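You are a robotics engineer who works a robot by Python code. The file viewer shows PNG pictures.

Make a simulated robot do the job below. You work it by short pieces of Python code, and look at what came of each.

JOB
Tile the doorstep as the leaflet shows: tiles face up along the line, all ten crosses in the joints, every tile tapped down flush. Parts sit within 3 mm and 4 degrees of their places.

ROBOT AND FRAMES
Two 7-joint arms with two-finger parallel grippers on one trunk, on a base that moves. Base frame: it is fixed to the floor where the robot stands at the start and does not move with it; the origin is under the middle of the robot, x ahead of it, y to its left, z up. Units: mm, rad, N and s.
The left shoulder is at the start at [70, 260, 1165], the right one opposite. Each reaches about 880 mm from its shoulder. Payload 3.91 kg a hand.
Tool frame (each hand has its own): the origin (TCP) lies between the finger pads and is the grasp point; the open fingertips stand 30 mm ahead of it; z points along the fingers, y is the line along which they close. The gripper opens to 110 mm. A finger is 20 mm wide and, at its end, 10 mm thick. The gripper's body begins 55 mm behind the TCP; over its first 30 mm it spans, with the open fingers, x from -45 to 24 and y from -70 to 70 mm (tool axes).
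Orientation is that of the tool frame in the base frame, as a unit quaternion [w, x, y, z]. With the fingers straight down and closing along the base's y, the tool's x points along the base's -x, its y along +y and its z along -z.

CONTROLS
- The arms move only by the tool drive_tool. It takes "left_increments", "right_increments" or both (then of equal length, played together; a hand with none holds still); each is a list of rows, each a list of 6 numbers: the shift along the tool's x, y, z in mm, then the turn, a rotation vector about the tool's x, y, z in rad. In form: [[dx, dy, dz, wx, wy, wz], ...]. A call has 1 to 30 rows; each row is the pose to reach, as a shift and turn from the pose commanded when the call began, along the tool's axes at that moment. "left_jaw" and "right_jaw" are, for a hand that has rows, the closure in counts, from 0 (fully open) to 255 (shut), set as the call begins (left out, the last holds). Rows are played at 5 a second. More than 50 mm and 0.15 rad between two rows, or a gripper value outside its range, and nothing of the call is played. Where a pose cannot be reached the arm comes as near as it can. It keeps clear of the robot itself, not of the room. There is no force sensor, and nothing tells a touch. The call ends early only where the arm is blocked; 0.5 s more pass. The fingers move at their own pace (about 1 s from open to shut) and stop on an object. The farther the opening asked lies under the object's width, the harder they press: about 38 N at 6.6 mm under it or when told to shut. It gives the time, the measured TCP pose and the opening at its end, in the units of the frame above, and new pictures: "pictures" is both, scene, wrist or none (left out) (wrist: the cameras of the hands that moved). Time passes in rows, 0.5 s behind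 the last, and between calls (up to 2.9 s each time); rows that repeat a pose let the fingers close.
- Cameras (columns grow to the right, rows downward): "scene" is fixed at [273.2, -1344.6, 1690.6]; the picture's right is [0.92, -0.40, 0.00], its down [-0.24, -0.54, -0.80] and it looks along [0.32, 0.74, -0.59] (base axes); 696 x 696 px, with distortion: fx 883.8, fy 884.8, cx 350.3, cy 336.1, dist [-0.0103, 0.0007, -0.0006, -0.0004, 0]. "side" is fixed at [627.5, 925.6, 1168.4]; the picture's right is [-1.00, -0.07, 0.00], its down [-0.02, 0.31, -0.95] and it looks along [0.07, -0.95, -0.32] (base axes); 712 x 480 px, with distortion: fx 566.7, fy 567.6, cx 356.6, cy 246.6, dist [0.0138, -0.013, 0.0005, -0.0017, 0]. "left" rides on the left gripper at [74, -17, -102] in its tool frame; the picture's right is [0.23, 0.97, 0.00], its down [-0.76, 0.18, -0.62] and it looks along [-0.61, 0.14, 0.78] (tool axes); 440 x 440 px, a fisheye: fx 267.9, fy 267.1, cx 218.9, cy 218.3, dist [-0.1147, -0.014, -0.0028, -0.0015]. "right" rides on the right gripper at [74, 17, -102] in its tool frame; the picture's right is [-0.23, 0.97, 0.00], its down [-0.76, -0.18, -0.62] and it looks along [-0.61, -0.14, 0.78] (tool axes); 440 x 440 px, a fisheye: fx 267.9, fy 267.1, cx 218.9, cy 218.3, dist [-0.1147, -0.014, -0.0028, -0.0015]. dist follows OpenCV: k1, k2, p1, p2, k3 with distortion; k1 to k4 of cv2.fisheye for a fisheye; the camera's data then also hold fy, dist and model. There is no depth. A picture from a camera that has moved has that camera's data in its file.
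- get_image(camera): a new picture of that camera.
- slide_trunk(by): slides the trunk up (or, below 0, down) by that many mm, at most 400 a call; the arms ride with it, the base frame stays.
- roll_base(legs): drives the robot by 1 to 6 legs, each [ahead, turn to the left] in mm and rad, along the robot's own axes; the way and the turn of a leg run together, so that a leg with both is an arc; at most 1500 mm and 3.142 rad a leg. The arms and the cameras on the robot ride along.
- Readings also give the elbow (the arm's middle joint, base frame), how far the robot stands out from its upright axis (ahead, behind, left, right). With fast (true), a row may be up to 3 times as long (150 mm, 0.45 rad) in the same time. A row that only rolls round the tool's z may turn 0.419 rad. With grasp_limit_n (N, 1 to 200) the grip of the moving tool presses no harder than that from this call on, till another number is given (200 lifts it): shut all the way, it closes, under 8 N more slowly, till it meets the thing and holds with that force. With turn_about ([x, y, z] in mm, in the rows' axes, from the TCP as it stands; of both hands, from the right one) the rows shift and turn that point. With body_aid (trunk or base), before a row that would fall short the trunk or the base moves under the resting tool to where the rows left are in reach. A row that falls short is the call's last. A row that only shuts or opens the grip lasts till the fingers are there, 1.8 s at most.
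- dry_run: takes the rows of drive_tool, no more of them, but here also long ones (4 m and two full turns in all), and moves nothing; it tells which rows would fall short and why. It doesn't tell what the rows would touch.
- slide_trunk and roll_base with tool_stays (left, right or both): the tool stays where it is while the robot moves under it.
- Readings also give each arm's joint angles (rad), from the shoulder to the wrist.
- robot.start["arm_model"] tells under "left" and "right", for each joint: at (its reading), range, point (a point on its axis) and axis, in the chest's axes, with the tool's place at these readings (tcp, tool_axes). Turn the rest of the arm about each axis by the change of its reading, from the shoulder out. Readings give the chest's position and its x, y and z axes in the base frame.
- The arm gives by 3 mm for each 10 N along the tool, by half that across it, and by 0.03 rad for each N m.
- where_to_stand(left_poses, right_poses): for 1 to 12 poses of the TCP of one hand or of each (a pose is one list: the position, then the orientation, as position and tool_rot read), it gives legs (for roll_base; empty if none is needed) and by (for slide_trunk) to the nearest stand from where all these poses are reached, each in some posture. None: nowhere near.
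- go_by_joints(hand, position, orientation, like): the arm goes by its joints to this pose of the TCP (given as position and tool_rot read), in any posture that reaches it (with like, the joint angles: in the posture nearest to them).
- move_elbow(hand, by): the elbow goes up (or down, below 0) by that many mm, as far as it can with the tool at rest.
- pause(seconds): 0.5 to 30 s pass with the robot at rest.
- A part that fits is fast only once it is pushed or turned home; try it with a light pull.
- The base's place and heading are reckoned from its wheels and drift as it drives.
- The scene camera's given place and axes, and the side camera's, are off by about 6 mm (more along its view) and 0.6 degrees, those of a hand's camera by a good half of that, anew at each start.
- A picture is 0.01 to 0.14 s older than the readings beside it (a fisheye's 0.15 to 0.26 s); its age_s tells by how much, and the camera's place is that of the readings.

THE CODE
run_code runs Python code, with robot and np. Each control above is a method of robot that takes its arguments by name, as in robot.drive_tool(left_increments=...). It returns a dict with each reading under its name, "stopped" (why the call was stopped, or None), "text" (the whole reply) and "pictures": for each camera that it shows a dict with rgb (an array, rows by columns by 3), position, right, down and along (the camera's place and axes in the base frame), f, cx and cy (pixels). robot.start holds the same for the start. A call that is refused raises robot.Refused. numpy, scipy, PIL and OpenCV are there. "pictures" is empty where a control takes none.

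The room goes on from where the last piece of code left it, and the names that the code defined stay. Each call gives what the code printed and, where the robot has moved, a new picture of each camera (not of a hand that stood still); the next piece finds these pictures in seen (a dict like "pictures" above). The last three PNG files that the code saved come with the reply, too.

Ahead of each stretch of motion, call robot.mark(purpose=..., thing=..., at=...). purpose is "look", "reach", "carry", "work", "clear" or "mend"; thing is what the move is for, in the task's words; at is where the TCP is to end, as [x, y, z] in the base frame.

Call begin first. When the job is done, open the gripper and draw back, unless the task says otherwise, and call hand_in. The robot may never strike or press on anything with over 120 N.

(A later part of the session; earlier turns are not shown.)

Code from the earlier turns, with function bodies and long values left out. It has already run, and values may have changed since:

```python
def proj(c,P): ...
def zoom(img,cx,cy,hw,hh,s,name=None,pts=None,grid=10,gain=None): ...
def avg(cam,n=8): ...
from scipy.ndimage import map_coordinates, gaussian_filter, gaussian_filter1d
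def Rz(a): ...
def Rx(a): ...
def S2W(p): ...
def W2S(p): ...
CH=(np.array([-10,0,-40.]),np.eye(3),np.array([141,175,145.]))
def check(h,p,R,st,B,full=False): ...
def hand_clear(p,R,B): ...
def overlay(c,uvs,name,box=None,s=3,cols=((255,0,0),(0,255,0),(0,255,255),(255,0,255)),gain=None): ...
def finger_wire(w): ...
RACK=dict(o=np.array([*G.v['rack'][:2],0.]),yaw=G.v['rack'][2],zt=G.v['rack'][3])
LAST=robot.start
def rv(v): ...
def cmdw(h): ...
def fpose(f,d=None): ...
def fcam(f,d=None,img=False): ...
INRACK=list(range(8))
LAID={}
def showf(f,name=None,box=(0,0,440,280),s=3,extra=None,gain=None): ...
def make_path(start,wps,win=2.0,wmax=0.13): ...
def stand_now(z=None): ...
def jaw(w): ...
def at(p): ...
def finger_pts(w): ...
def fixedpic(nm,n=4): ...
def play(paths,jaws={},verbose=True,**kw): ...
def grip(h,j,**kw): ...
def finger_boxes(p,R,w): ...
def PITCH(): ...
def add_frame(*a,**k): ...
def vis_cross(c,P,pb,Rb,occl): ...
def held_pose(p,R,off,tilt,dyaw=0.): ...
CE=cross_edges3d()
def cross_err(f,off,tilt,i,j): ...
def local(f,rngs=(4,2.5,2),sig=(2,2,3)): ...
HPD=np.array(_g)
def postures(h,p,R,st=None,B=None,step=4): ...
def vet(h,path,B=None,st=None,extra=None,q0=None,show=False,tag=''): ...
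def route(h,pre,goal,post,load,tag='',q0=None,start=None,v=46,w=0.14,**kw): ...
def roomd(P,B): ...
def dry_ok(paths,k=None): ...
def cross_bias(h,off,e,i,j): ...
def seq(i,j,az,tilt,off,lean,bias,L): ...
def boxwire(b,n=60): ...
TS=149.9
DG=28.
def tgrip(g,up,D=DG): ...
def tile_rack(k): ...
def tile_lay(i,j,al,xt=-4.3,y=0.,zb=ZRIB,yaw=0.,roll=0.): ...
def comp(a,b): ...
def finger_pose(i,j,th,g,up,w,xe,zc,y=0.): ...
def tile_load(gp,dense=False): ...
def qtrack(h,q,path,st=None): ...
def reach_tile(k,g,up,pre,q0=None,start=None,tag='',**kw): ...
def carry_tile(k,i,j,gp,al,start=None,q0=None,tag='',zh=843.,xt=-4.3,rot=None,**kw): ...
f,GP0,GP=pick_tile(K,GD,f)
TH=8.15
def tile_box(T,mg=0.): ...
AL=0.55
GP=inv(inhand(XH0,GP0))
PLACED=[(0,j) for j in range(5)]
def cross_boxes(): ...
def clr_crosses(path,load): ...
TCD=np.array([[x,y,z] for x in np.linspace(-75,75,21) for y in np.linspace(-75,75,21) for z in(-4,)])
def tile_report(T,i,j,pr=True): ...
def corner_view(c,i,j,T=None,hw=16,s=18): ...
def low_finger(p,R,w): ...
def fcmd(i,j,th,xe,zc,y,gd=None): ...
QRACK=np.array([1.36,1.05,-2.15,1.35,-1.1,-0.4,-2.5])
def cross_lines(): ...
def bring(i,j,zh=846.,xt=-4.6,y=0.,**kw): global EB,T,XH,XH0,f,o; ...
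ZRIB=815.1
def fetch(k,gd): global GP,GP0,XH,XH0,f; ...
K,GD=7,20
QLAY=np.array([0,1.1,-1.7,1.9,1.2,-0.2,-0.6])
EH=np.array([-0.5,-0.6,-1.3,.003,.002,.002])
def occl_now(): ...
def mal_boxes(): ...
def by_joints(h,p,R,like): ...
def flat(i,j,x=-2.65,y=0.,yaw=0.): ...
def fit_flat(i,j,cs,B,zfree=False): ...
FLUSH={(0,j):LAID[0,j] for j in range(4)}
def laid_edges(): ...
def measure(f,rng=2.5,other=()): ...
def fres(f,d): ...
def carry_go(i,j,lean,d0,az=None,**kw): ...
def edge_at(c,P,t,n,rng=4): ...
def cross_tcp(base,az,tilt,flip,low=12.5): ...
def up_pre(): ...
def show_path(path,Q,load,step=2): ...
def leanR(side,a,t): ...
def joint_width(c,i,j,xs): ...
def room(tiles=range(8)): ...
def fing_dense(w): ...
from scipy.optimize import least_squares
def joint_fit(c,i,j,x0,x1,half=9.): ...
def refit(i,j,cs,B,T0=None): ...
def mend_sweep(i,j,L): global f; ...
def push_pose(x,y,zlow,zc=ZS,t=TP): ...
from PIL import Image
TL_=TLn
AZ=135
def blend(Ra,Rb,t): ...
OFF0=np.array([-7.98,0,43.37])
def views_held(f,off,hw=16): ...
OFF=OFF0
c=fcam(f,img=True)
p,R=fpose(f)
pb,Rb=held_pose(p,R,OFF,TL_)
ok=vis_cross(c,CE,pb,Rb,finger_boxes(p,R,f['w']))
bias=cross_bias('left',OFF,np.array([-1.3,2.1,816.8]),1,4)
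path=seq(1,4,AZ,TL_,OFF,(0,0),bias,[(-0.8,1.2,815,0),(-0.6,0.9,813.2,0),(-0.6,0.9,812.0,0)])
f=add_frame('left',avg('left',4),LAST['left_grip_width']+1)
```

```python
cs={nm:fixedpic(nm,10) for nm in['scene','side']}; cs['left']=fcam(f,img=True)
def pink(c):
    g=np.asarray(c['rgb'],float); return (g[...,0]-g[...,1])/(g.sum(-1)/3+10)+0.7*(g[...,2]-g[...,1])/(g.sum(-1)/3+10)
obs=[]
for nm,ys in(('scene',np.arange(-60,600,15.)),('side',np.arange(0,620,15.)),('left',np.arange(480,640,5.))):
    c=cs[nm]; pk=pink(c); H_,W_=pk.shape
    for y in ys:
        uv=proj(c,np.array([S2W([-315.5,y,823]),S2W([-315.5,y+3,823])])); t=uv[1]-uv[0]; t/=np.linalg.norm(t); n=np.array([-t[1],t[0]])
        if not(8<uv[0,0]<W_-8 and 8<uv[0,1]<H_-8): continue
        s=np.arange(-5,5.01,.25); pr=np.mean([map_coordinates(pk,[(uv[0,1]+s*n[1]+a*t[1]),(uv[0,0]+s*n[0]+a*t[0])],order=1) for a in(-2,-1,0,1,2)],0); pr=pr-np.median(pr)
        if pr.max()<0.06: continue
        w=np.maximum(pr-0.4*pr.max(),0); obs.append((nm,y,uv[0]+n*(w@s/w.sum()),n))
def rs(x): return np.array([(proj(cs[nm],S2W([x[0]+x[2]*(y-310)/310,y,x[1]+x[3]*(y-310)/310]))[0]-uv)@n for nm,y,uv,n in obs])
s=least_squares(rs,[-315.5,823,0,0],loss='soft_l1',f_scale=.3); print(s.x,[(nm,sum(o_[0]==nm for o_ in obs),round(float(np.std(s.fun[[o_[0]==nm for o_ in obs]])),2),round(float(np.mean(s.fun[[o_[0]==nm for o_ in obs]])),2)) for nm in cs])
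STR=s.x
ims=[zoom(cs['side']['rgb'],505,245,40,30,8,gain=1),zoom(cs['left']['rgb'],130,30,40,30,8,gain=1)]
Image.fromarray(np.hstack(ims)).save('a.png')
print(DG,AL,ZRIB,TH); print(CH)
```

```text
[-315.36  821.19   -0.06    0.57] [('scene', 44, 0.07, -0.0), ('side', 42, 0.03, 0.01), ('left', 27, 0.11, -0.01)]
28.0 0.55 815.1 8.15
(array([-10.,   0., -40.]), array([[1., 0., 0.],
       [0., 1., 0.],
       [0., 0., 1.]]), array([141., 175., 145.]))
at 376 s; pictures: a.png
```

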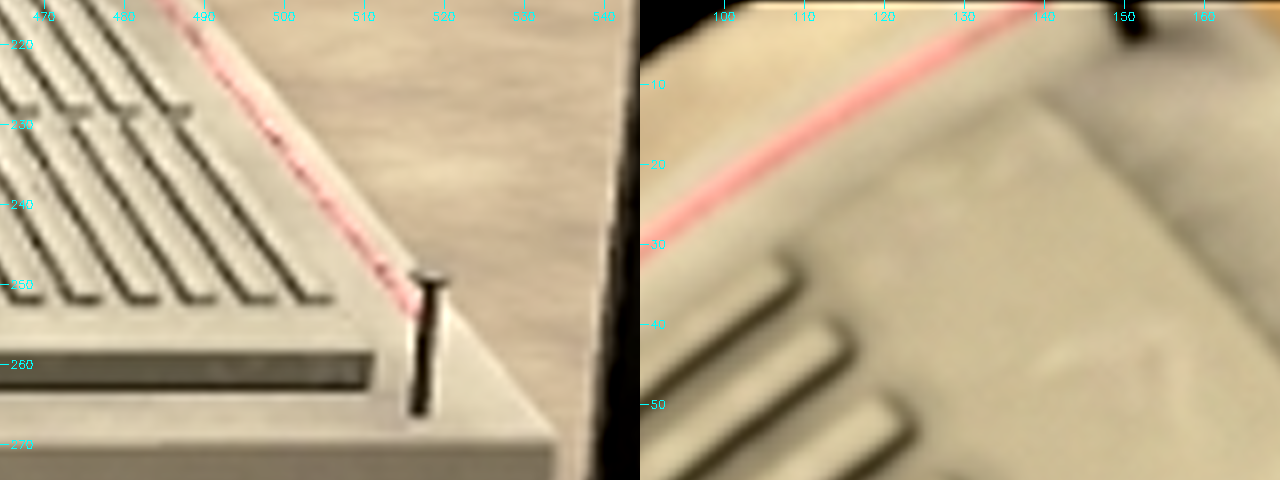

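```python
def string_clear(p,R,w):
    P=np.vstack([fing_dense(w),finger_pts(w),HPD])@R.T+p; S=W2S(P); return (np.hypot(S[:,0]-STR[0],S[:,2]-STR[1])-1.).min() if not ((S[:,2]<STR[1])&(np.abs(S[:,0]-STR[0])<1)).any() else -1.
st=stand_now(); print(st)
for j in range(4):
    k=3-j; B=room(range(k+1))
    for gd in(0,10,20,30,40,50):
        g=np.radians(gd); gp=tgrip(g,1); Bl=room(range(k))
        P=[comp(tile_lay(1,j,AL,zb=ZRIB+70),gp),comp(tile_lay(1,j,AL,zb=ZRIB+30),gp),comp(tile_lay(1,j,AL),gp)]+[finger_pose(1,j,np.radians(t),g,1,110,-158,824) for t in(48,55,62)]
        pr,Rr=comp(tile_rack(k),gp)
        print(j,gd,[round(float(check('left',p,R,st,Bl)),2) for p,R in P],'hand',[round(float(hand_clear(p,R,Bl))) for p,R in P[2:4]],'rack',[round(float(check('left',pr+[0,0,z],Rr,st,B)),2) for z in(0,55)],round(float(hand_clear(pr,Rr,B))))
```

```text
(np.float64(292.22609117197374), np.float64(-525.6181144838267), np.float64(-0.12536361036927682), np.float64(1415.1075449926825))
0 0 [-1.0, -1.0, -1.0, -0.16, -0.1, -0.05] hand [83, 96] rack [0.37, 0.4] 57
0 10 [-0.19, -0.18, -0.19, -0.14, -0.07, -0.0] hand [78, 92] rack [0.45, 0.47] 51
0 20 [-0.04, -0.03, -0.04, -0.02, -0.01, 0.05] hand [70, 86] rack [0.58, 0.56] 43
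0 30 [0.1, 0.11, 0.1, 0.14, 0.16, 0.19] hand [61, 77] rack [0.48, 0.49] 33
0 40 [0.23, 0.24, 0.23, 0.28, 0.31, 0.34] hand [48, 56] rack [0.44, 0.4] 21
0 50 [0.35, 0.34, 0.33, 0.39, 0.42, 0.44] hand [32, 30] rack [0.39, 0.35] 8
1 0 [0.07, 0.08, 0.08, 0.08, 0.05, 0.1] hand [83, 96] rack [0.37, 0.39] 57
1 10 [0.23, 0.23, 0.23, 0.22, 0.21, 0.22] hand [78, 92] rack [0.44, 0.44] 51
1 20 [0.37, 0.38, 0.37, 0.39, 0.4, 0.42] hand [70, 86] rack [0.55, 0.52] 43
1 30 [0.41, 0.52, 0.52, 0.53, 0.49, 0.46] hand [61, 77] rack [0.48, 0.51] 33
1 40 [0.41, 0.55, 0.64, 0.55, 0.52, 0.49] hand [48, 56] rack [0.45, 0.4] 21
1 50 [0.43, 0.58, 0.69, 0.59, 0.57, 0.56] hand [32, 30] rack [0.39, 0.33] 8
2 0 [0.26, 0.3, 0.32, 0.34, 0.37, 0.33] hand [83, 96] rack [0.34, 0.37] 57
2 10 [0.3, 0.35, 0.37, 0.41, 0.36, 0.32] hand [78, 92] rack [0.42, 0.44] 51
2 20 [0.32, 0.41, 0.44, 0.43, 0.38, 0.34] hand [70, 86] rack [0.52, 0.52] 43
2 30 [0.35, 0.5, 0.52, 0.47, 0.43, 0.4] hand [61, 77] rack [0.52, 0.51] 33
2 40 [0.39, 0.54, 0.59, 0.54, 0.5, 0.48] hand [48, 56] rack [0.47, 0.4] 21
2 50 [0.44, 0.59, 0.71, 0.62, 0.6, 0.58] hand [32, 30] rack [0.39, 0.31] 8
3 0 [0.18, 0.23, 0.25, 0.3, 0.37, 0.36] hand [83, 96] rack [0.3, 0.37] 57
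3 10 [0.3, 0.27, 0.3, 0.37, 0.43, 0.39] hand [78, 92] rack [0.37, 0.41] 51
3 20 [0.35, 0.37, 0.35, 0.47, 0.5, 0.46] hand [70, 86] rack [0.49, 0.45] 43
3 30 [0.38, 0.44, 0.4, 0.52, 0.59, 0.57] hand [61, 77] rack [0.52, 0.48] 33
3 40 [0.44, 0.5, 0.46, 0.59, 0.66, 0.68] hand [50, 67] rack [0.5, 0.41] 21
3 50 [0.51, 0.52, 0.55, 0.66, 0.74, 0.81] hand [38, 55] rack [0.4, 0.31] 8
at 376 s; pictures: none, as the robot has not moved
```

```python
print(INRACK)
for gd in(37,):
    g=np.radians(gd)
    path,Q,pg,Rg=reach_tile(3,g,1,up_pre(),qg=QRACK,ntry=1,extraB=cross_lines()); show_path(path,Q,finger_pts(26),1)
    gp=tgrip(g,1); qg=qtrack('left',Q[-1],make_path(path[-1],[(pg,Rg,20)]))[0][-1]; print('hand at grip %.0f'%hand_clear(pg,Rg,room(INRACK)))
    for t in (comp(tile_lay(1,0,AL),gp),finger_pose(1,0,np.radians(55),g,1,110,-158,824)): postures('left',*t,B=room([0,1,2]),step=3); print()
```

```text
[0, 1, 2, 3]
cost 0.28 left 34 rows: joint margin 0.15@30, chest 165@0, arm-room 144@0, hand-room 68@0, load-room 7@0, miss 0.0 mm 0.000 rad end q [ 1.35  1.21 -2.21  1.72 -1.22 -0.67 -2.29] max dq 0.16
[[   0.93    1.01   -1.98    1.82   -1.08   -0.47    1.8   567.77  -98.81  859.17   68.18    6.98    4.61]
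 [   0.97    1.04   -1.98    1.88   -1.13   -0.47    1.84  567.82  -98.79  876.99   69.68   24.8     7.88]
 [   1.01    1.07   -1.97    1.94   -1.17   -0.47    1.83  570.63  -97.38  897.31   75.99   44.83   27.07]
 [   1.04    1.09   -1.97    1.96   -1.19   -0.46    1.71  577.69  -93.81  907.31   81.15   54.17   37.26]
 [   1.06    1.11   -1.98    1.96   -1.18   -0.46    1.56  586.12  -89.3   912.14   81.39   58.32   42.67]
 [   1.09    1.12   -1.98    1.96   -1.18   -0.46    1.4   594.3   -84.58  917.25   84.17   62.87   49.13]
 [   1.11    1.14   -1.98    1.96   -1.18   -0.46    1.25  602.29  -79.73  922.59   89.18   67.76   55.63]
 [   1.13    1.15   -1.98    1.96   -1.18   -0.46    1.09  610.11  -74.81  928.11   92.33   69.34   63.04]
 [   1.16    1.17   -1.99    1.96   -1.18   -0.46    0.94  617.8   -69.88  933.74   97.34   65.65   71.72]
 [   1.18    1.18   -1.99    1.96   -1.18   -0.46    0.78  625.35  -64.95  939.44  102.49   58.04   81.45]
 [   1.2     1.2    -1.99    1.96   -1.18   -0.46    0.63  632.76  -60.06  945.14  103.32   51.5    91.95]
 [   1.22    1.21   -1.99    1.96   -1.18   -0.46    0.48  639.92  -55.26  950.71  104.54   46.63   94.8 ]
 [   1.24    1.22   -1.99    1.96   -1.19   -0.46    0.33  646.84  -50.5   956.14  106.58   39.66   96.91]
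 [   1.26    1.23   -1.99    1.95   -1.19   -0.47    0.18  653.59  -45.7   961.43  109.53   35.98   99.75]
 [   1.28    1.24   -2.      1.95   -1.19   -0.47    0.03  660.07  -40.77  966.48  113.25   35.47  103.15]
 [   1.3     1.25   -2.      1.95   -1.19   -0.48   -0.12  666.21  -35.58  971.19  116.01   35.75  107.  ]
 [   1.32    1.26   -2.      1.94   -1.2    -0.48   -0.27  671.46  -29.46  975.28  118.82   34.33  111.39]
 [   1.33    1.27   -2.01    1.93   -1.2    -0.49   -0.43  675.75  -22.28  978.73  120.6    35.66  115.94]
 [   1.34    1.27   -2.01    1.92   -1.2    -0.5    -0.58  679.54  -14.62  981.75  121.39   36.58  120.45]
 [   1.36    1.28   -2.02    1.91   -1.2    -0.51   -0.73  682.91   -6.74  984.4   121.52   37.68  125.22]
 [   1.37    1.29   -2.03    1.9    -1.2    -0.52   -0.88  685.96    1.13  986.78  121.18   36.47  130.3 ]
 [   1.38    1.29   -2.04    1.89   -1.2    -0.54   -1.03  688.64    9.    988.89  119.5    35.11  135.74]
 [   1.39    1.29   -2.05    1.88   -1.2    -0.55   -1.18  690.85   16.9   990.72  117.37   33.74  141.63]
 [   1.39    1.3    -2.06    1.87   -1.21   -0.57   -1.32  692.15   24.75  992.06  113.64   34.7   147.88]
 [   1.4     1.3    -2.07    1.86   -1.21   -0.58   -1.46  692.36   32.53  992.92  111.01   34.21  154.6 ]
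 [   1.41    1.29   -2.09    1.85   -1.22   -0.59   -1.6   691.32   40.25  993.5   107.91   34.01  162.05]
 [   1.41    1.29   -2.1     1.84   -1.23   -0.61   -1.73  689.14   47.94  994.01  103.95   34.42  170.44]
 [   1.42    1.29   -2.12    1.83   -1.24   -0.62   -1.85  686.08   55.66  994.87  100.73   36.05  180.05]
 [   1.42    1.28   -2.14    1.82   -1.26   -0.63   -1.97  682.29   63.46  996.19   99.4    38.61  190.87]
 [   1.43    1.28   -2.15    1.81   -1.29   -0.64   -2.08  677.88   71.5   998.33  101.56   43.14  203.13]
 [   1.43    1.27   -2.17    1.8    -1.31   -0.65   -2.19  673.14   79.47 1000.33  105.7    47.11  214.25]
 [   1.41    1.25   -2.19    1.77   -1.29   -0.67   -2.26  670.3    84.21  991.81   98.63   40.03  212.66]
 [   1.37    1.22   -2.2     1.73   -1.24   -0.67   -2.29  669.78   85.09  976.36   83.34   25.48  203.82]
 [   1.35    1.21   -2.21    1.72   -1.22   -0.67   -2.29  669.78   85.09  970.01   76.99   19.65  200.  ]]
hand at grip 25
[ 0.63 -0.35 -2.5   1.57 -1.02 -2.01  1.88] elbow [ 558. -446. 1118.] mg 0.00 chest -30 room 137
[-0.86 -0.36 -0.36  1.65 -0.22  0.06 -1.93] elbow [ 133. -388. 1164.] mg 0.04 chest -67 room 137
[-0.79 -0.24 -0.54  1.65  0.    0.07 -1.81] elbow [ 142. -351. 1141.] mg 0.16 chest -45 room 137
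[-0.71 -0.13 -0.73  1.65  0.22  0.06 -1.7 ] elbow [ 161. -318. 1118.] mg 0.27 chest -15 room 137
[-0.61 -0.04 -0.92  1.64  0.44  0.03 -1.58] elbow [ 190. -291. 1096.] mg 0.36 chest 9 room 137
[-0.49  0.03 -1.13  1.62  0.66 -0.02 -1.46] elbow [ 227. -271. 1075.] mg 0.43 chest 20 room 137
[-0.35  0.08 -1.36  1.59  0.88 -0.1  -1.34] elbow [ 270. -262. 1056.] mg 0.48 chest 27 room 137
[-0.2   0.09 -1.61  1.56  1.09 -0.21 -1.23] elbow [ 319. -264. 1043.] mg 0.37 chest 28 room 137
[-0.04  0.06 -1.88  1.51  1.31 -0.35 -1.12] elbow [ 370. -279. 1036.] mg 0.15 chest 25 room 137

[ 0.72 -0.39 -2.45  1.68 -1.46 -1.67  2.52] elbow [ 581. -462. 1142.] mg 0.01 chest -23 room 150
[ 0.77 -0.4  -2.49  1.72 -1.24 -1.65  2.37] elbow [ 593. -466. 1154.] mg 0.00 chest -18 room 150
[-0.8  -0.29 -0.5   1.81  0.   -0.43 -1.62] elbow [ 143. -370. 1146.] mg 0.11 chest -55 room 150
[-0.69 -0.14 -0.71  1.81  0.22 -0.44 -1.47] elbow [ 168. -320. 1113.] mg 0.27 chest -14 room 150
[-0.55 -0.   -0.95  1.8   0.44 -0.48 -1.33] elbow [ 211. -279. 1083.] mg 0.40 chest 16 room 150
[-0.37  0.1  -1.21  1.78  0.66 -0.53 -1.18] elbow [ 267. -252. 1058.] mg 0.50 chest 31 room 150
[-0.17  0.15 -1.5   1.76  0.88 -0.61 -1.03] elbow [ 334. -242. 1042.] mg 0.55 chest 39 room 150
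[ 0.04  0.15 -1.81  1.74  1.09 -0.72 -0.88] elbow [ 405. -252. 1036.] mg 0.37 chest 38 room 144
[ 0.25  0.07 -2.14  1.71  1.31 -0.87 -0.72] elbow [ 471. -284. 1044.] mg 0.15 chest 28 room 150
at 376 s; pictures: none, as the robot has not moved
```

```python
for gd in(40,):
    g=np.radians(gd); gp=tgrip(g,1)
    path,Q,pg,Rg=reach_tile(3,g,1,up_pre(),qg=QRACK,ntry=1,extraB=cross_lines())
    qg=qtrack('left',Q[-1],make_path(path[-1],[(pg,Rg,20)]))[0][-1]; print('hand at grip %.0f'%hand_clear(pg,Rg,room(INRACK)),qg)
    path2,Q2=carry_tile(3,1,0,gp,AL,start=(pg,Rg),q0=qg,tag='carry ',extraB=cross_lines(),qg=np.array([-0.3,.1,-1.45,1.6,.95,-.15,-1.3]),ntry=1,mload=42.)
    Q2,o2=vet('left',path2,q0=qg,extra=tile_load(gp),B=room([0,1,2]))
    print(np.c_[Q2,[p for p,R in path2],o2[:,:5]][::2].round(2))
```

```text
cost 0.30 left 35 rows: joint margin 0.12@31, chest 165@0, arm-room 144@0, hand-room 68@0, load-room 7@0, miss 0.0 mm 0.000 rad end q [ 1.35  1.17 -2.25  1.71 -1.26 -0.69 -2.21] max dq 0.15
hand at grip 21 [ 1.22  1.08 -2.26  1.57 -1.09 -0.67 -2.26]
carry cost 0.82 left 35 rows: joint margin 0.01@7, chest 23@34, arm-room 106@26, hand-room 25@0, load-room -21@1, miss 0.0 mm 0.000 rad end q [-0.54  0.05 -1.08  1.74  0.55 -0.07 -1.53] max dq 1.21
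      twist share 0.58, tile-room after the slot 12
left 35 rows: joint margin 0.01@7, chest 23@34, arm-room 106@26, hand-room 25@0, load-room -21@1, miss 0.0 mm 0.000 rad end q [-0.54  0.05 -1.08  1.74  0.55 -0.07 -1.53] max dq 1.21
[[   1.22    1.08   -2.26    1.58   -1.1    -0.68   -2.25  669.78   85.06  920.51    0.31  173.28  107.79   24.72  -14.88]
 [   1.32    1.16   -2.25    1.68   -1.2    -0.68   -2.24  669.78   85.06  956.79    0.27  179.01  142.49   61.81    2.46]
 [   1.54    1.39   -2.17    1.82   -1.26   -0.55   -2.46  669.88   83.7  1016.31    0.21  192.55  215.26  131.25   36.13]
 [   1.75    1.57   -2.01    1.91   -1.45   -0.29   -2.58  671.02   62.5  1087.99    0.01  197.29  301.83  213.14   35.83]
 [   0.58    1.61   -0.81    1.94   -1.43   -0.16   -2.4   665.38   45.32 1100.34    0.03  197.6   315.8   229.15   33.43]
 [   0.56    1.61   -0.85    1.95   -1.37   -0.1    -2.13  652.34   28.76 1085.85    0.09  197.63  303.57  217.86   18.59]
 [   0.52    1.6    -0.9     1.98   -1.33    0.01   -1.88  622.25   -1.83 1065.37    0.14  197.6   280.36  190.93   39.8 ]
 [   0.47    1.58   -0.95    2.     -1.25    0.13   -1.65  595.01  -42.59 1045.09    0.22  197.43  252.66  156.78   66.72]
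 [   0.42    1.53   -1.      2.01   -1.11    0.25   -1.44  575.57  -97.87 1024.9     0.36  196.77  219.47  130.65   58.49]
 [   0.34    1.45   -1.05    2.01   -0.89    0.34   -1.29  565.17 -169.81 1002.91    0.5   194.56  181.51  132.11   56.99]
 [   0.22    1.31   -1.08    2.     -0.63    0.38   -1.2   557.31 -252.4   979.01    0.51  188.65  150.44  142.18   61.12]
 [   0.07    1.13   -1.09    1.98   -0.35    0.35   -1.18  547.86 -338.71  958.55    0.53  176.11  147.69  106.86   70.94]
 [  -0.09    0.91   -1.09    1.96   -0.1     0.27   -1.23  535.43 -422.62  946.24    0.56  154.31  121.74   83.72   83.15]
 [  -0.25    0.66   -1.08    1.93    0.13    0.15   -1.32  519.45 -499.35  943.42    0.58  122.11  105.65   75.43   90.43]
 [  -0.39    0.4    -1.09    1.92    0.34    0.01   -1.45  499.98 -564.78  949.04    0.59   82.19  123.29   82.44   82.57]
 [  -0.53    0.15   -1.1     1.91    0.52   -0.12   -1.59  477.71 -619.05  960.88    0.55   39.61  172.4   103.28   72.94]
 [  -0.56    0.05   -1.09    1.81    0.56   -0.12   -1.58  468.61 -638.13  942.41    0.45   23.45  171.99   93.23   46.05]
 [  -0.54    0.05   -1.08    1.74    0.55   -0.07   -1.53  468.61 -638.13  922.14    0.45   23.25  154.13   74.16   25.78]]
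at 376 s; pictures: none, as the robot has not moved
```

```python
def lift2(p0,R0,rot,dy,lift,dx=0.):
    Rk=Rz(RACK['yaw']); Rr=lambda a:Rk@Rx(a)@Rk.T@R0; dip=lambda a:max(0,122*np.cos(a)+75*abs(np.sin(a))-122)
    return [(p0+[0,0,15],R0,14),(p0+[0,0,48],R0,28),(p0+Rk@[dx*.2,dy*.12,lift*.85+dip(rot*.35)],Rr(rot*0.35),40),(p0+Rk@[dx,dy,lift+dip(rot)],Rr(rot),46)]
def test_carry(k,j,gd,q0,rot,dy,lift,dx=0.,qg=None,show=False,**kw):
    gp=tgrip(np.radians(gd),1); pg,Rg=comp(tile_rack(k),gp); ph,Rh=comp(tile_lay(1,j,AL,xt=-4.6,zb=846),gp); tiles=list(range(k)); L=(TCD-gp[0])@gp[1]
    xf=lambda p,R:(3*np.maximum(0,np.abs(R[:,2,:]@gp[1][1])-0.48))[:,None]
    path,Q=route('left',lift2(pg,Rg,rot,dy,lift,dx),(ph+[0,0,40],Rh),[(ph,Rh,20)],tile_load(gp),q0=q0,start=(pg,Rg),tiles=tiles,B=room(tiles),xfeat=xf,mload=42.,extraB=cross_lines(),qg=qg,ntry=1,**kw)
    cr=np.array([roomd(L@R.T+p,room(tiles)).min() for p,R in path]); cc=clr_crosses(path,L)
    print('   twist %.2f room %.0f crosses %.0f'%(max(abs(R[2]@gp[1][1]) for p,R in path),cr[4:-3].min(),cc[:-3].min()))
    if show: print(np.c_[Q,[p for p,R in path],cr,cc,[abs(R[2]@gp[1][1]) for p,R in path]][::2].round(2))
    return path,Q
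QL0=np.array([-0.3,.1,-1.45,1.6,.95,-.15,-1.3])
for rot,dy,lift in[(-0.3,-150,100),(-0.45,-120,95),(-0.45,-170,95)]:
    _=test_carry(3,0,40,qg,rot,dy,lift,qg=QL0,show=True)
```

```text
cost 0.69 left 35 rows: joint margin 0.02@6, chest 35@34, arm-room 108@0, hand-room 25@0, load-room -21@1, miss 0.0 mm 0.000 rad end q [-0.27  0.13 -1.51  1.71  0.97 -0.2  -1.35] max dq 0.15
   twist 0.50 room 33 crosses 41
[[   1.22    1.08   -2.26    1.58   -1.1    -0.68   -2.25  669.78   85.06  920.48  -22.34   99.4     0.  ]
 [   1.32    1.15   -2.25    1.68   -1.21   -0.69   -2.23  669.9    83.42  956.95    2.08   96.46    0.01]
 [   1.48    1.24   -2.19    1.89   -1.37   -0.61   -2.17  672.46   46.53 1010.09   40.13   58.54    0.13]
 [   1.55    1.15   -2.17    2.08   -1.44   -0.48   -1.93  677.32  -38.24 1028.28   38.54   54.28    0.26]
 [   1.53    1.1    -2.12    2.16   -1.39   -0.3    -1.78  651.79 -102.11 1023.76   37.73   68.82    0.4 ]
 [   1.46    1.1    -2.09    2.19   -1.28   -0.11   -1.67  607.25 -153.7  1015.57   34.27   51.97    0.49]
 [   1.37    1.07   -2.07    2.21   -1.14    0.05   -1.55  562.86 -208.5  1010.57   42.93   64.36    0.49]
 [   1.22    1.02   -2.03    2.2    -0.92    0.12   -1.44  527.62 -277.86  995.99   47.4    89.48    0.49]
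 [   1.01    0.96   -1.98    2.17   -0.64    0.09   -1.39  503.07 -356.34  977.4    50.61  116.5     0.49]
 [   0.8     0.88   -1.93    2.13   -0.34    0.02   -1.4   490.99 -431.02  964.36   59.39  100.59    0.48]
 [   0.59    0.79   -1.86    2.09   -0.07   -0.06   -1.43  486.35 -494.19  957.7    71.65  109.5     0.44]
 [   0.4     0.68   -1.8     2.04    0.19   -0.13   -1.47  484.25 -544.16  955.54   82.57   98.81    0.36]
 [   0.22    0.57   -1.73    1.99    0.41   -0.19   -1.49  482.81 -581.23  956.19   88.71   84.61    0.26]
 [   0.06    0.45   -1.67    1.95    0.61   -0.22   -1.5   480.98 -607.5   958.43   89.07   75.69    0.16]
 [  -0.09    0.32   -1.61    1.91    0.78   -0.25   -1.5   477.86 -624.97  961.39   83.72   66.48    0.07]
 [  -0.22    0.19   -1.55    1.88    0.94   -0.26   -1.49  472.07 -634.95  964.05   72.57   54.18    0.01]
 [  -0.28    0.13   -1.51    1.79    0.99   -0.23   -1.42  468.31 -638.15  945.19   45.43   27.04    0.  ]
 [  -0.27    0.13   -1.51    1.71    0.97   -0.2    -1.35  468.31 -638.15  925.14   25.37    7.01    0.  ]]
cost 0.72 left 34 rows: joint margin 0.15@5, chest 35@33, arm-room 108@0, hand-room 25@0, load-room -21@1, miss 0.0 mm 0.000 rad end q [-0.28  0.13 -1.49  1.71  0.95 -0.19 -1.36] max dq 0.15
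   twist 0.52 room 31 crosses 26
[[   1.22    1.08   -2.26    1.58   -1.1    -0.68   -2.25  669.78   85.06  920.53  -22.4    99.4     0.  ]
 [   1.32    1.16   -2.25    1.69   -1.21   -0.68   -2.24  669.88   83.64  957.61    2.35   95.85    0.02]
 [   1.51    1.31   -2.17    1.89   -1.3    -0.56   -2.29  672.32   48.56 1010.7    40.13   58.78    0.21]
 [   1.56    1.31   -2.1     2.05   -1.31   -0.38   -2.18  671.64  -30.39 1028.14   30.95   57.01    0.42]
 [   1.52    1.28   -2.1     2.07   -1.28   -0.17   -2.01  635.85  -76.52 1018.02   32.97   43.23    0.51]
 [   1.46    1.23   -2.09    2.08   -1.23    0.04   -1.84  596.88 -123.76 1012.26   37.19   55.86    0.52]
 [   1.36    1.17   -2.07    2.08   -1.09    0.21   -1.67  569.71 -184.61 1005.24   46.7    60.03    0.49]
 [   1.2     1.09   -2.03    2.05   -0.86    0.32   -1.5   552.7  -261.32  990.55   53.73   76.23    0.44]
 [   1.      0.99   -1.97    2.01   -0.57    0.35   -1.38  536.22 -345.65  971.44   60.61   96.25    0.38]
 [   0.77    0.89   -1.9     1.97   -0.27    0.3    -1.32  519.91 -426.64  955.8    71.22   83.94    0.32]
 [   0.54    0.78   -1.83    1.93    0.01    0.21   -1.32  507.31 -495.52  947.86   84.2    97.54    0.26]
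 [   0.34    0.66   -1.76    1.9     0.26    0.11   -1.35  498.78 -548.65  946.91   94.94   92.24    0.18]
 [   0.15    0.53   -1.69    1.88    0.48    0.     -1.39  492.59 -586.75  950.37   99.47   85.3     0.11]
 [  -0.01    0.4    -1.62    1.87    0.67   -0.1    -1.42  486.73 -612.56  955.78   95.95   78.25    0.04]
 [  -0.16    0.27   -1.56    1.86    0.84   -0.18   -1.46  479.23 -628.8   961.16   84.19   65.81    0.  ]
 [  -0.28    0.15   -1.51    1.84    0.97   -0.24   -1.47  469.79 -637.08  959.81   62.82   44.42    0.  ]
 [  -0.28    0.13   -1.49    1.73    0.96   -0.2    -1.37  468.31 -638.15  930.4    30.63   12.25    0.  ]]
cost 0.65 left 35 rows: joint margin 0.11@6, chest 35@34, arm-room 108@0, hand-room 25@0, load-room -21@1, miss 0.0 mm 0.000 rad end q [-0.28  0.13 -1.48  1.72  0.94 -0.19 -1.36] max dq 0.15
   twist 0.51 room 33 crosses 40
[[   1.22    1.08   -2.26    1.58   -1.1    -0.68   -2.25  669.78   85.06  920.51  -22.38   99.4     0.  ]
 [   1.32    1.15   -2.25    1.69   -1.21   -0.68   -2.23  669.92   83.11  957.31    2.08   95.39    0.02]
 [   1.5     1.28   -2.18    1.9    -1.32   -0.57   -2.24  672.69   43.22 1008.93   40.13   54.58    0.19]
 [   1.54    1.23   -2.12    2.07   -1.36   -0.45   -2.06  678.68  -43.65 1025.78   42.02   47.98    0.36]
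 [   1.52    1.17   -2.08    2.14   -1.33   -0.28   -1.89  659.16 -104.53 1024.77   37.82   66.62    0.48]
 [   1.46    1.14   -2.07    2.14   -1.26   -0.08   -1.75  617.66 -143.95 1014.21   33.19   58.4     0.51]
 [   1.38    1.11   -2.05    2.14   -1.16    0.11   -1.61  581.49 -193.75 1009.98   42.74   48.12    0.49]
 [   1.26    1.05   -2.      2.11   -0.95    0.24   -1.5   560.68 -264.65 1001.88   55.21   80.46    0.48]
 [   1.08    0.98   -1.95    2.08   -0.68    0.27   -1.43  546.09 -345.43  988.12   67.08  104.21    0.48]
 [   0.87    0.9    -1.88    2.04   -0.39    0.22   -1.41  534.39 -423.26  974.83   80.43   99.68    0.47]
 [   0.64    0.8    -1.82    2.     -0.1     0.14   -1.41  523.92 -490.64  965.81   94.63  114.17    0.41]
 [   0.43    0.69   -1.76    1.97    0.15    0.05   -1.43  514.55 -542.89  961.53  105.37  102.52    0.32]
 [   0.24    0.58   -1.7     1.94    0.38   -0.04   -1.44  505.87 -581.2   960.75  109.52   96.14    0.21]
 [   0.06    0.45   -1.64    1.91    0.58   -0.11   -1.46  497.18 -608.06  961.91  105.85   89.38    0.11]
 [  -0.09    0.32   -1.58    1.89    0.75   -0.18   -1.48  487.53 -625.43  963.72   94.5    76.67    0.04]
 [  -0.24    0.19   -1.52    1.87    0.91   -0.23   -1.49  475.35 -635.06  964.89   76.22   57.82    0.  ]
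 [  -0.29    0.13   -1.49    1.79    0.96   -0.22   -1.43  468.31 -638.15  945.41   45.64   27.25    0.  ]
 [  -0.28    0.13   -1.48    1.72    0.94   -0.19   -1.36  468.31 -638.15  925.14   25.37    7.01    0.  ]]
at 376 s; pictures: none, as the robot has not moved
```

```python
K,GD=3,40
path,Q,pg,Rg=reach_tile(K,np.radians(GD),1,up_pre(),qg=QRACK,ntry=1,extraB=cross_lines(),w=0.146)
cc=[roomd(np.vstack([finger_pts(26),HPD])@R.T+p,cross_boxes()+room(INRACK)).min() for p,R in path]; print(np.round(cc)); dry_ok({'left':path}) if len(path)<=30 else dry_ok({'left':path[1::2]+path[-1:]})
```

```text
cost 0.30 left 33 rows: joint margin 0.12@29, chest 165@0, arm-room 144@0, hand-room 68@0, load-room 7@0, miss 0.0 mm 0.000 rad end q [ 1.35  1.17 -2.25  1.71 -1.26 -0.69 -2.21] max dq 0.17
[ 5.  8. 27. 37. 43. 50. 57. 66. 64. 57. 52. 44. 40. 38. 36. 34. 34. 36. 37. 38. 37. 35. 34. 35. 34. 34. 35. 37. 42. 46. 40. 25. 19.]
dry: every row is in reach
at 376 s; pictures: scene, side
```

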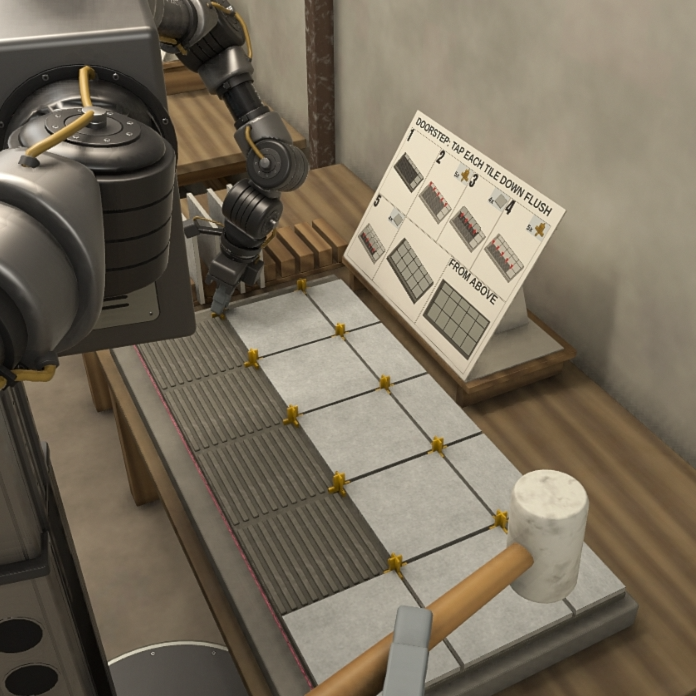

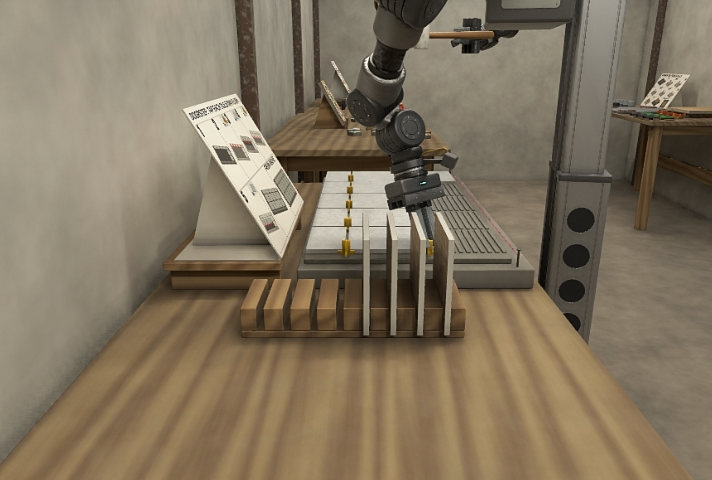

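```python
robot.mark(purpose='clear',thing='cross',at=at(path[2][0])); grip('left',jaw(25)); play({'left':path[:3]},verbose=False)
robot.mark(purpose='reach',thing='tile',at=at(path[-1][0])); r=play({'left':path[3:]})
f=add_frame('left',avg('left',6),LAST['left_grip_width']); local(f,(5,3,2)); p,R=fpose(f); showf(f,'a.png',(0,0,440,300),2,extra=finger_wire(f['w'])@R.T+p)
cs={nm:fixedpic(nm,10) for nm in['scene','side']}
Image.fromarray(np.vstack([np.hstack([corner_view(cs['scene'],1,j,None,14,12) for j in js]) for js in((0,1),(2,3))]+[np.hstack([corner_view(cs['scene'],1,4,None,14,12),corner_view(cs['side'],1,4,None,14,12)])])).save('b.png')
```

```text
left t 377.0 err [ 0.69 -1.08  0.21] mrad [ 2.75 -0.3   3.75] w 25.3 q [0.925, 1.002, -1.981, 1.801, -1.07, -0.471, 1.801] chest z 1413.9
left t 384.6 err [ 0.22 -0.41 -0.25] mrad [-1.8   2.09 -1.61] w 25.3 q [1.332, 1.164, -2.227, 1.7, -1.255, -0.693, -2.22] chest z 1417.0
local [ 2.21 -0.36  0.64] [ 0.09  1.25 -0.27] sd [0.11 0.34 0.27] rms 0.29 n 112
at 385 s; pictures: scene, left, side, a.png, b.png
```

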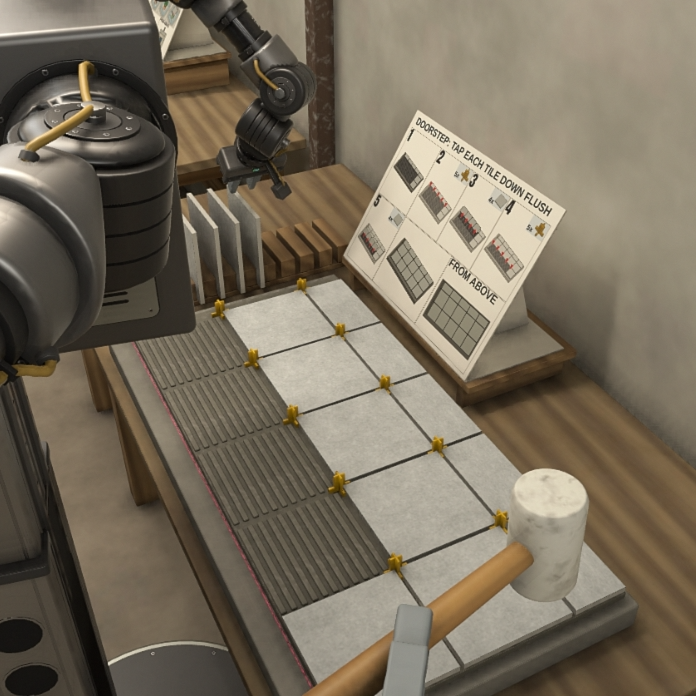

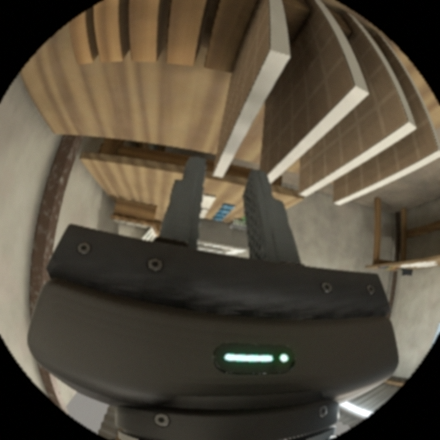

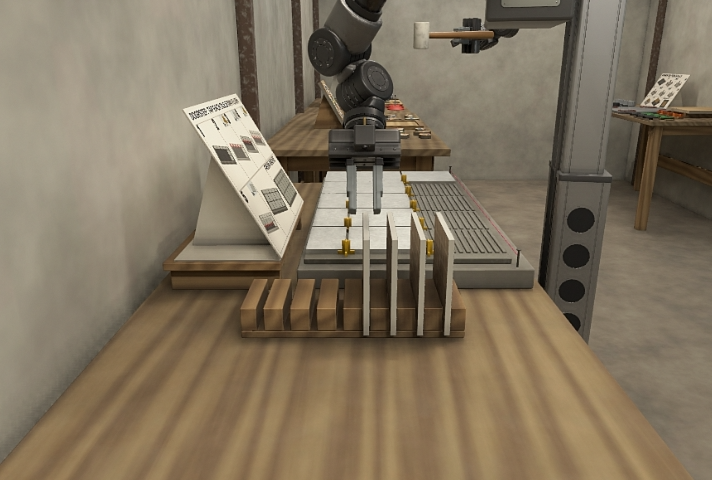

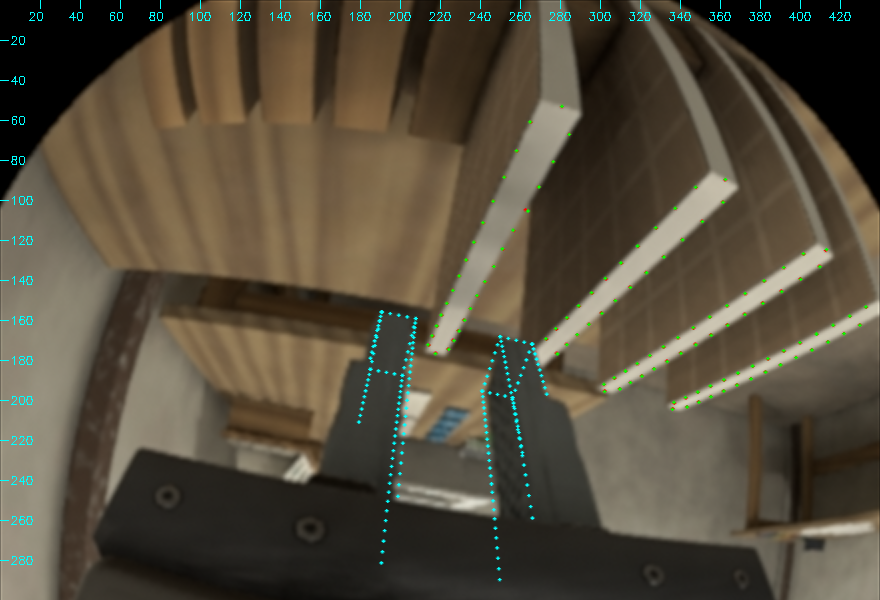

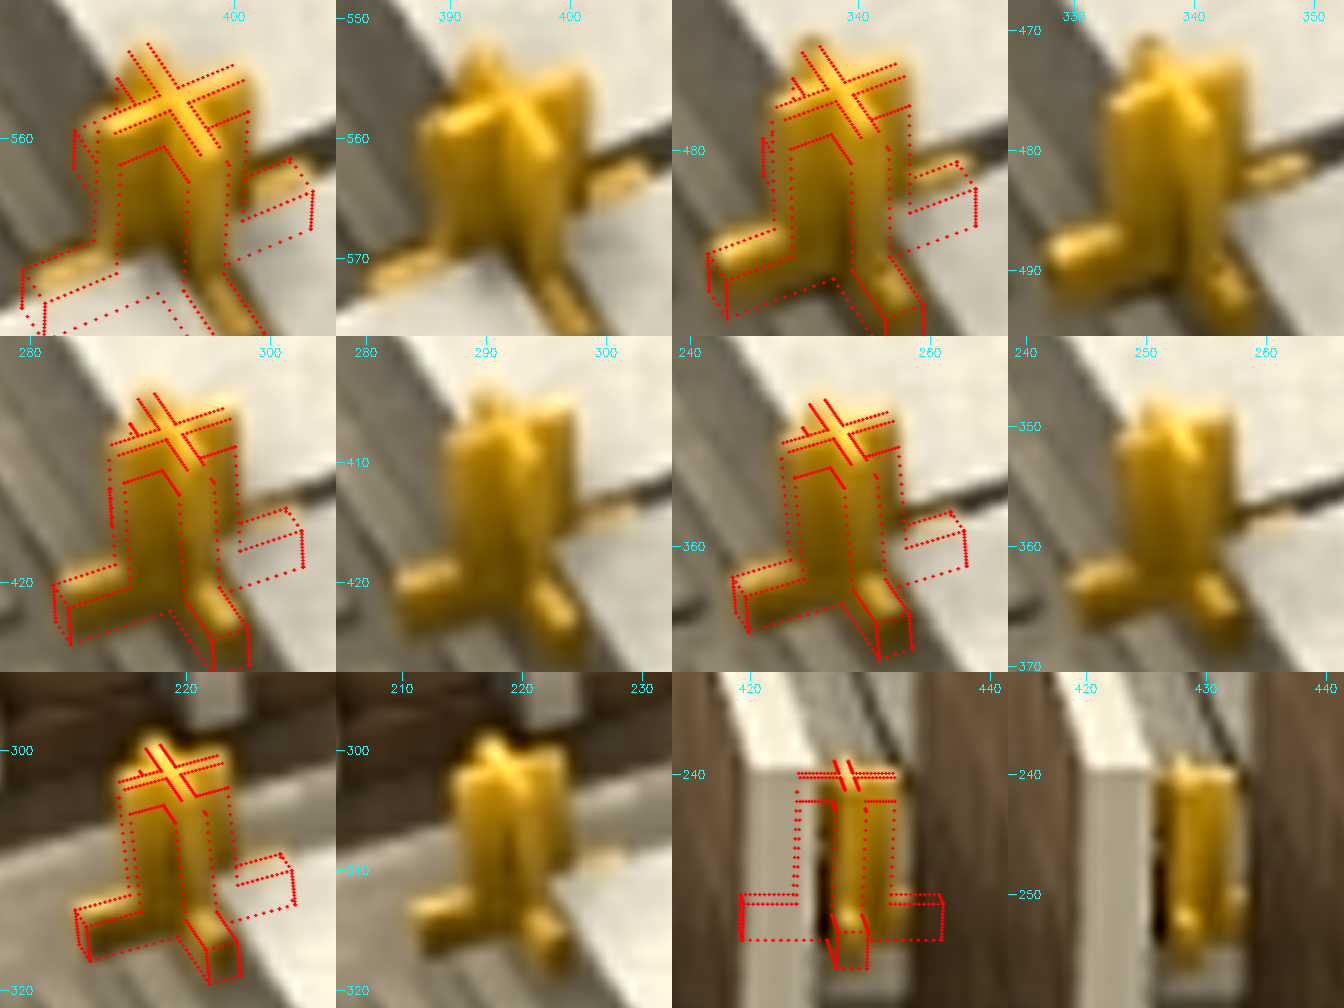

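```python
Bn=occl_now()
for j in range(4): FLUSH[0,j]=refit(0,j,cs,Bn); LAID[0,j]=FLUSH[0,j]
LIFT=(-0.45,-170,95)
def lift_tile(k,gd,rot=None):
    p0,R0=cmdw('left'); tiles=[t for t in INRACK if t!=k]; path=make_path((p0,R0),lift2(p0,R0,*LIFT)); L=(TCD-GP0[0])@GP0[1]
    vet('left',path,B=room(tiles),extra=tile_load(GP0,True)); cr=np.array([roomd(L@R.T+p,room(tiles)).min() for p,R in path]); cc=clr_crosses(path,L); print(cr.round(),cc.round()); assert cr[4:].min()>22 and cc.min()>22
    dry_ok({'left':path}); robot.mark(purpose='carry',thing='tile',at=at(path[-1][0])); r=play({'left':path}); INRACK.remove(k)
    return add_frame('left',avg('left',4),8.5)
fetch(K,GD)
```

```text
(0, 0) x -2.19 y 0.41 yaw 3.2 mrad rms 0.45 [54]
(0, 1) x -2.32 y 0.62 yaw -1.8 mrad rms 0.48 [55]
(0, 2) x -2.17 y 0.53 yaw 0.9 mrad rms 0.24 [54]
(0, 3) x -2.69 y 0.39 yaw 0.4 mrad rms 0.30 [56]
left 4 rows: joint margin 0.23@0, chest 173@3, arm-room 100@3, hand-room 21@3, load-room 4@3, miss 0.0 mm 0.000 rad end q [ 1.2   1.08 -2.24  1.56 -1.09 -0.68 -2.26] max dq 0.06
left t 386.6 err [ 2.99 -0.58 -0.73] mrad [-1.85  2.97 -1.79] w 8.7 q [1.169, 1.091, -2.182, 1.56, -1.119, -0.693, -2.278] chest z 1414.8
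local [ 1.99  0.01 -0.75] [-0.21  2.16 -0.34] sd [0.28 0.55 0.26] rms 0.40 n 36
grip [-68.87   7.27  -0.02] nominal [-69.93   7.54   0.  ] turn [ 0.15 -1.31  0.18]
left 9 rows: joint margin 0.07@6, chest 174@0, arm-room 107@0, hand-room 24@0, load-room -22@1, miss 0.0 mm 0.000 rad end q [ 1.49  1.2  -2.    2.14 -1.38 -0.4  -1.98] max dq 0.11
[-22. -22.   1.  25.  38.  38.  39.  44.  45.] [100. 100.  97.  78.  56.  56.  50.  40.  37.]
dry: every row is in reach
left t 388.9 err [1.82 0.2  0.15] mrad [3.29 4.48 4.75] w 8.7 q [1.534, 1.183, -2.072, 2.136, -1.356, -0.396, -1.97] chest z 1415.6
in hand [-1.35 -0.36 -0.66] [ 6.67 -2.19 -2.09] sd [0.51 0.51 0.17] [1.35 1.4  4.3 ] rms 0.74 n 63
at 389 s; pictures: scene, left, side
```

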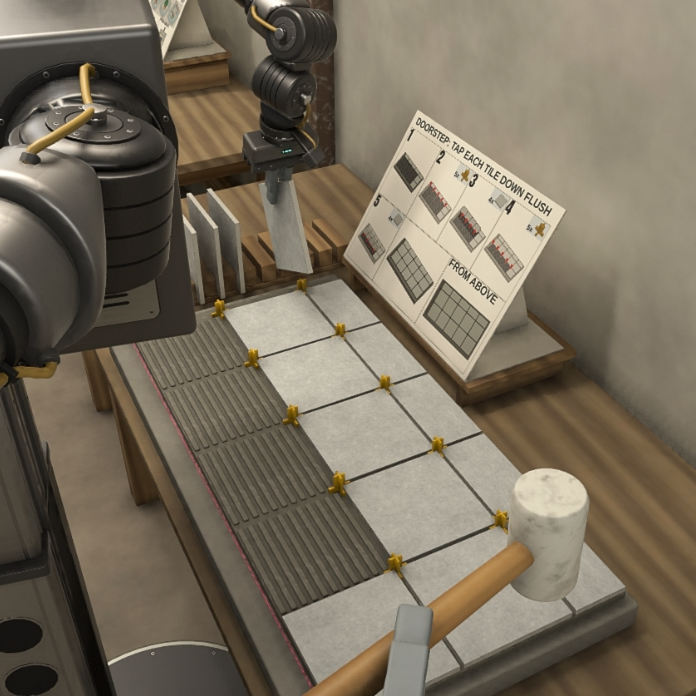

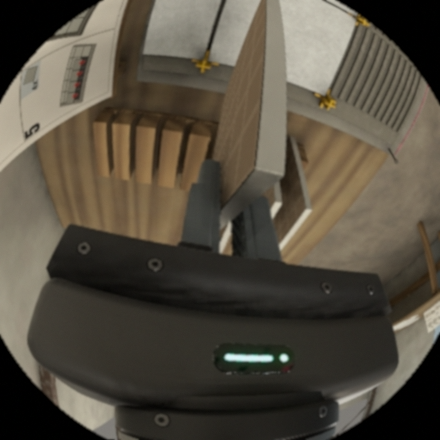

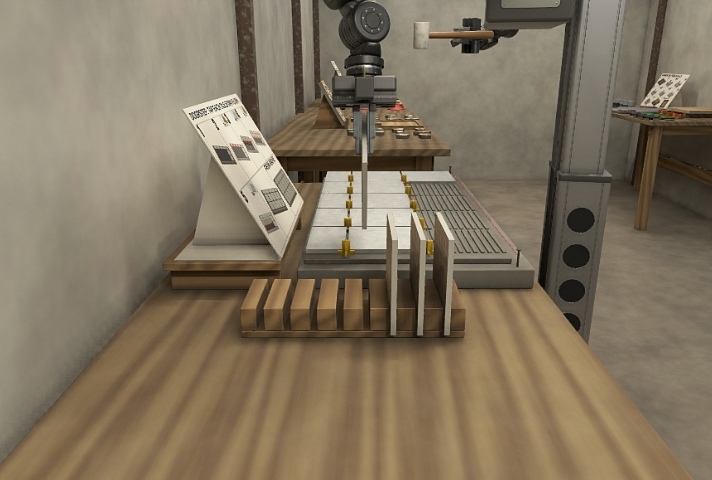

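```python
def letdown_path(i,j,start,T,EH,th=52,zc=824.,comp_mm=7.,yend=-1.,lift=0.):
    o=tile_report(T,i,j,False); p0,R0=start; u_=T[1][:,0]; n_=T[1][:,2]; hold=[(p0+(u_*comp_mm+n_*lift)*s,R0) for s in(0.02,0.12,0.35,0.62,0.87,1)]; xb=np.mean(o['xt'])-8*np.sin(o['al'])
    pt=(hold[-1][0]+EH[:3],rv(EH[3:])@R0); z0,c0=low_finger(*pt,110); x0=c0[0]+PITCH()*i; y0=c0[1]-PITCH()*(j+.5); xe=xb-TS-4.; a0=np.degrees(AL); print('after opening: lowest %.1f corner'%z0,x0,y0,'to',xe); assert z0>816.5
    W=[(*fcmd(i,j,a0+(th-a0)*s,x0+(xe-x0)*t,z0+(zc-z0)*s,y0*(1-t)+yend*t),8,0.11) for s,t in((.5,.05),(1,.13),(1,1))]
    path=hold+make_path(hold[-1],W,win=1.3); print('string',np.round([string_clear(p+EH[:3],rv(EH[3:])@R,110.3) for p,R in path[5:]],1)); return path
EHs=EH.copy(); EH=np.zeros(6)
Tn=tile_lay(1,0,AL,xt=-2.5,y=.3,zb=815.1); stp=comp(Tn,GP)
for th in(48,56):
    pl=letdown_path(1,0,stp,Tn,EH,th=th); Ql,ol=vet('left',pl,q0=np.array([-0.28,0.13,-1.48,1.65,0.94,-0.12,-1.3]),extra=finger_pts(110))
EH=EHs
```

```text
after opening: lowest 819.2 corner -124.43455328025613 -4.088297682562725 to -160.54229628927544
string [ 7.   7.1  8.6 11.2 12.4  9.   2.9  4.4  6.7]
left 14 rows: joint margin 0.52@0, chest 33@0, arm-room 122@5, hand-room 41@5, load-room -1@5, miss 0.0 mm 0.000 rad end q [-0.27  0.15 -1.42  1.73  0.8  -0.41 -1.13] max dq 0.12
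after opening: lowest 819.2 corner -124.43455328025613 -4.088297682562725 to -160.54229628927544
string [ 7.   7.1  8.  10.1 12.5 14.7 13.3  7.6  1.9  5.   6.6]
left 16 rows: joint margin 0.52@0, chest 33@0, arm-room 122@5, hand-room 41@5, load-room -1@5, miss 0.0 mm 0.000 rad end q [-0.24  0.17 -1.38  1.78  0.7  -0.56 -1.  ] max dq 0.11
at 389 s; pictures: none, as the robot has not moved
```

```python
QLAY=QL0; TB0=dict(xt=0.,y=-0.5,zb=-2.3,yaw=-0.002)
bring(1,0,y=0.2)
```

```text
cost 0.68 left 28 rows: joint margin 0.12@0, chest 35@27, arm-room 125@18, hand-room 78@27, load-room 31@27, miss 0.0 mm 0.000 rad end q [-0.27  0.13 -1.49  1.71  0.96 -0.2  -1.35] max dq 0.16
twist 0.52 room 37 crosses [83. 77. 69. 60. 47. 30. 15.  9.]
dry: every row is in reach
left t 395.7 err [ 0.35 -1.01  0.96] mrad [0.41 5.66 1.01] w 8.7 q [-0.077, 0.112, -1.794, 1.679, 1.23, -0.326, -1.246] chest z 1415.7
in hand [-1.14 -0.66 -0.16] [ 2.05  1.85 -2.64] sd [0.42 0.45 0.17] [1.6  1.32 3.75] rms 0.47 n 65
hand error [-1.4  -2.59  0.98] [-4.52  9.9  -4.29] in hand [-0.9  -0.87 -0.1 ] [ 1.77  1.02 -0.38] rms 0.75 [92, 82] 151
far top edge x (right,left) [-6.55 -6.23] y -3.65 far bottom z [848.2  847.77] yaw -2.1 roll -2.9 mrad, tilt 32.0 deg
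{'xt': -1.8293, 'y': -4.3519, 'zb': -0.2516, 'yaw': -0.0041, 'roll': -0.0029}
at 396 s; pictures: scene, left, side, b.png, a.png
```

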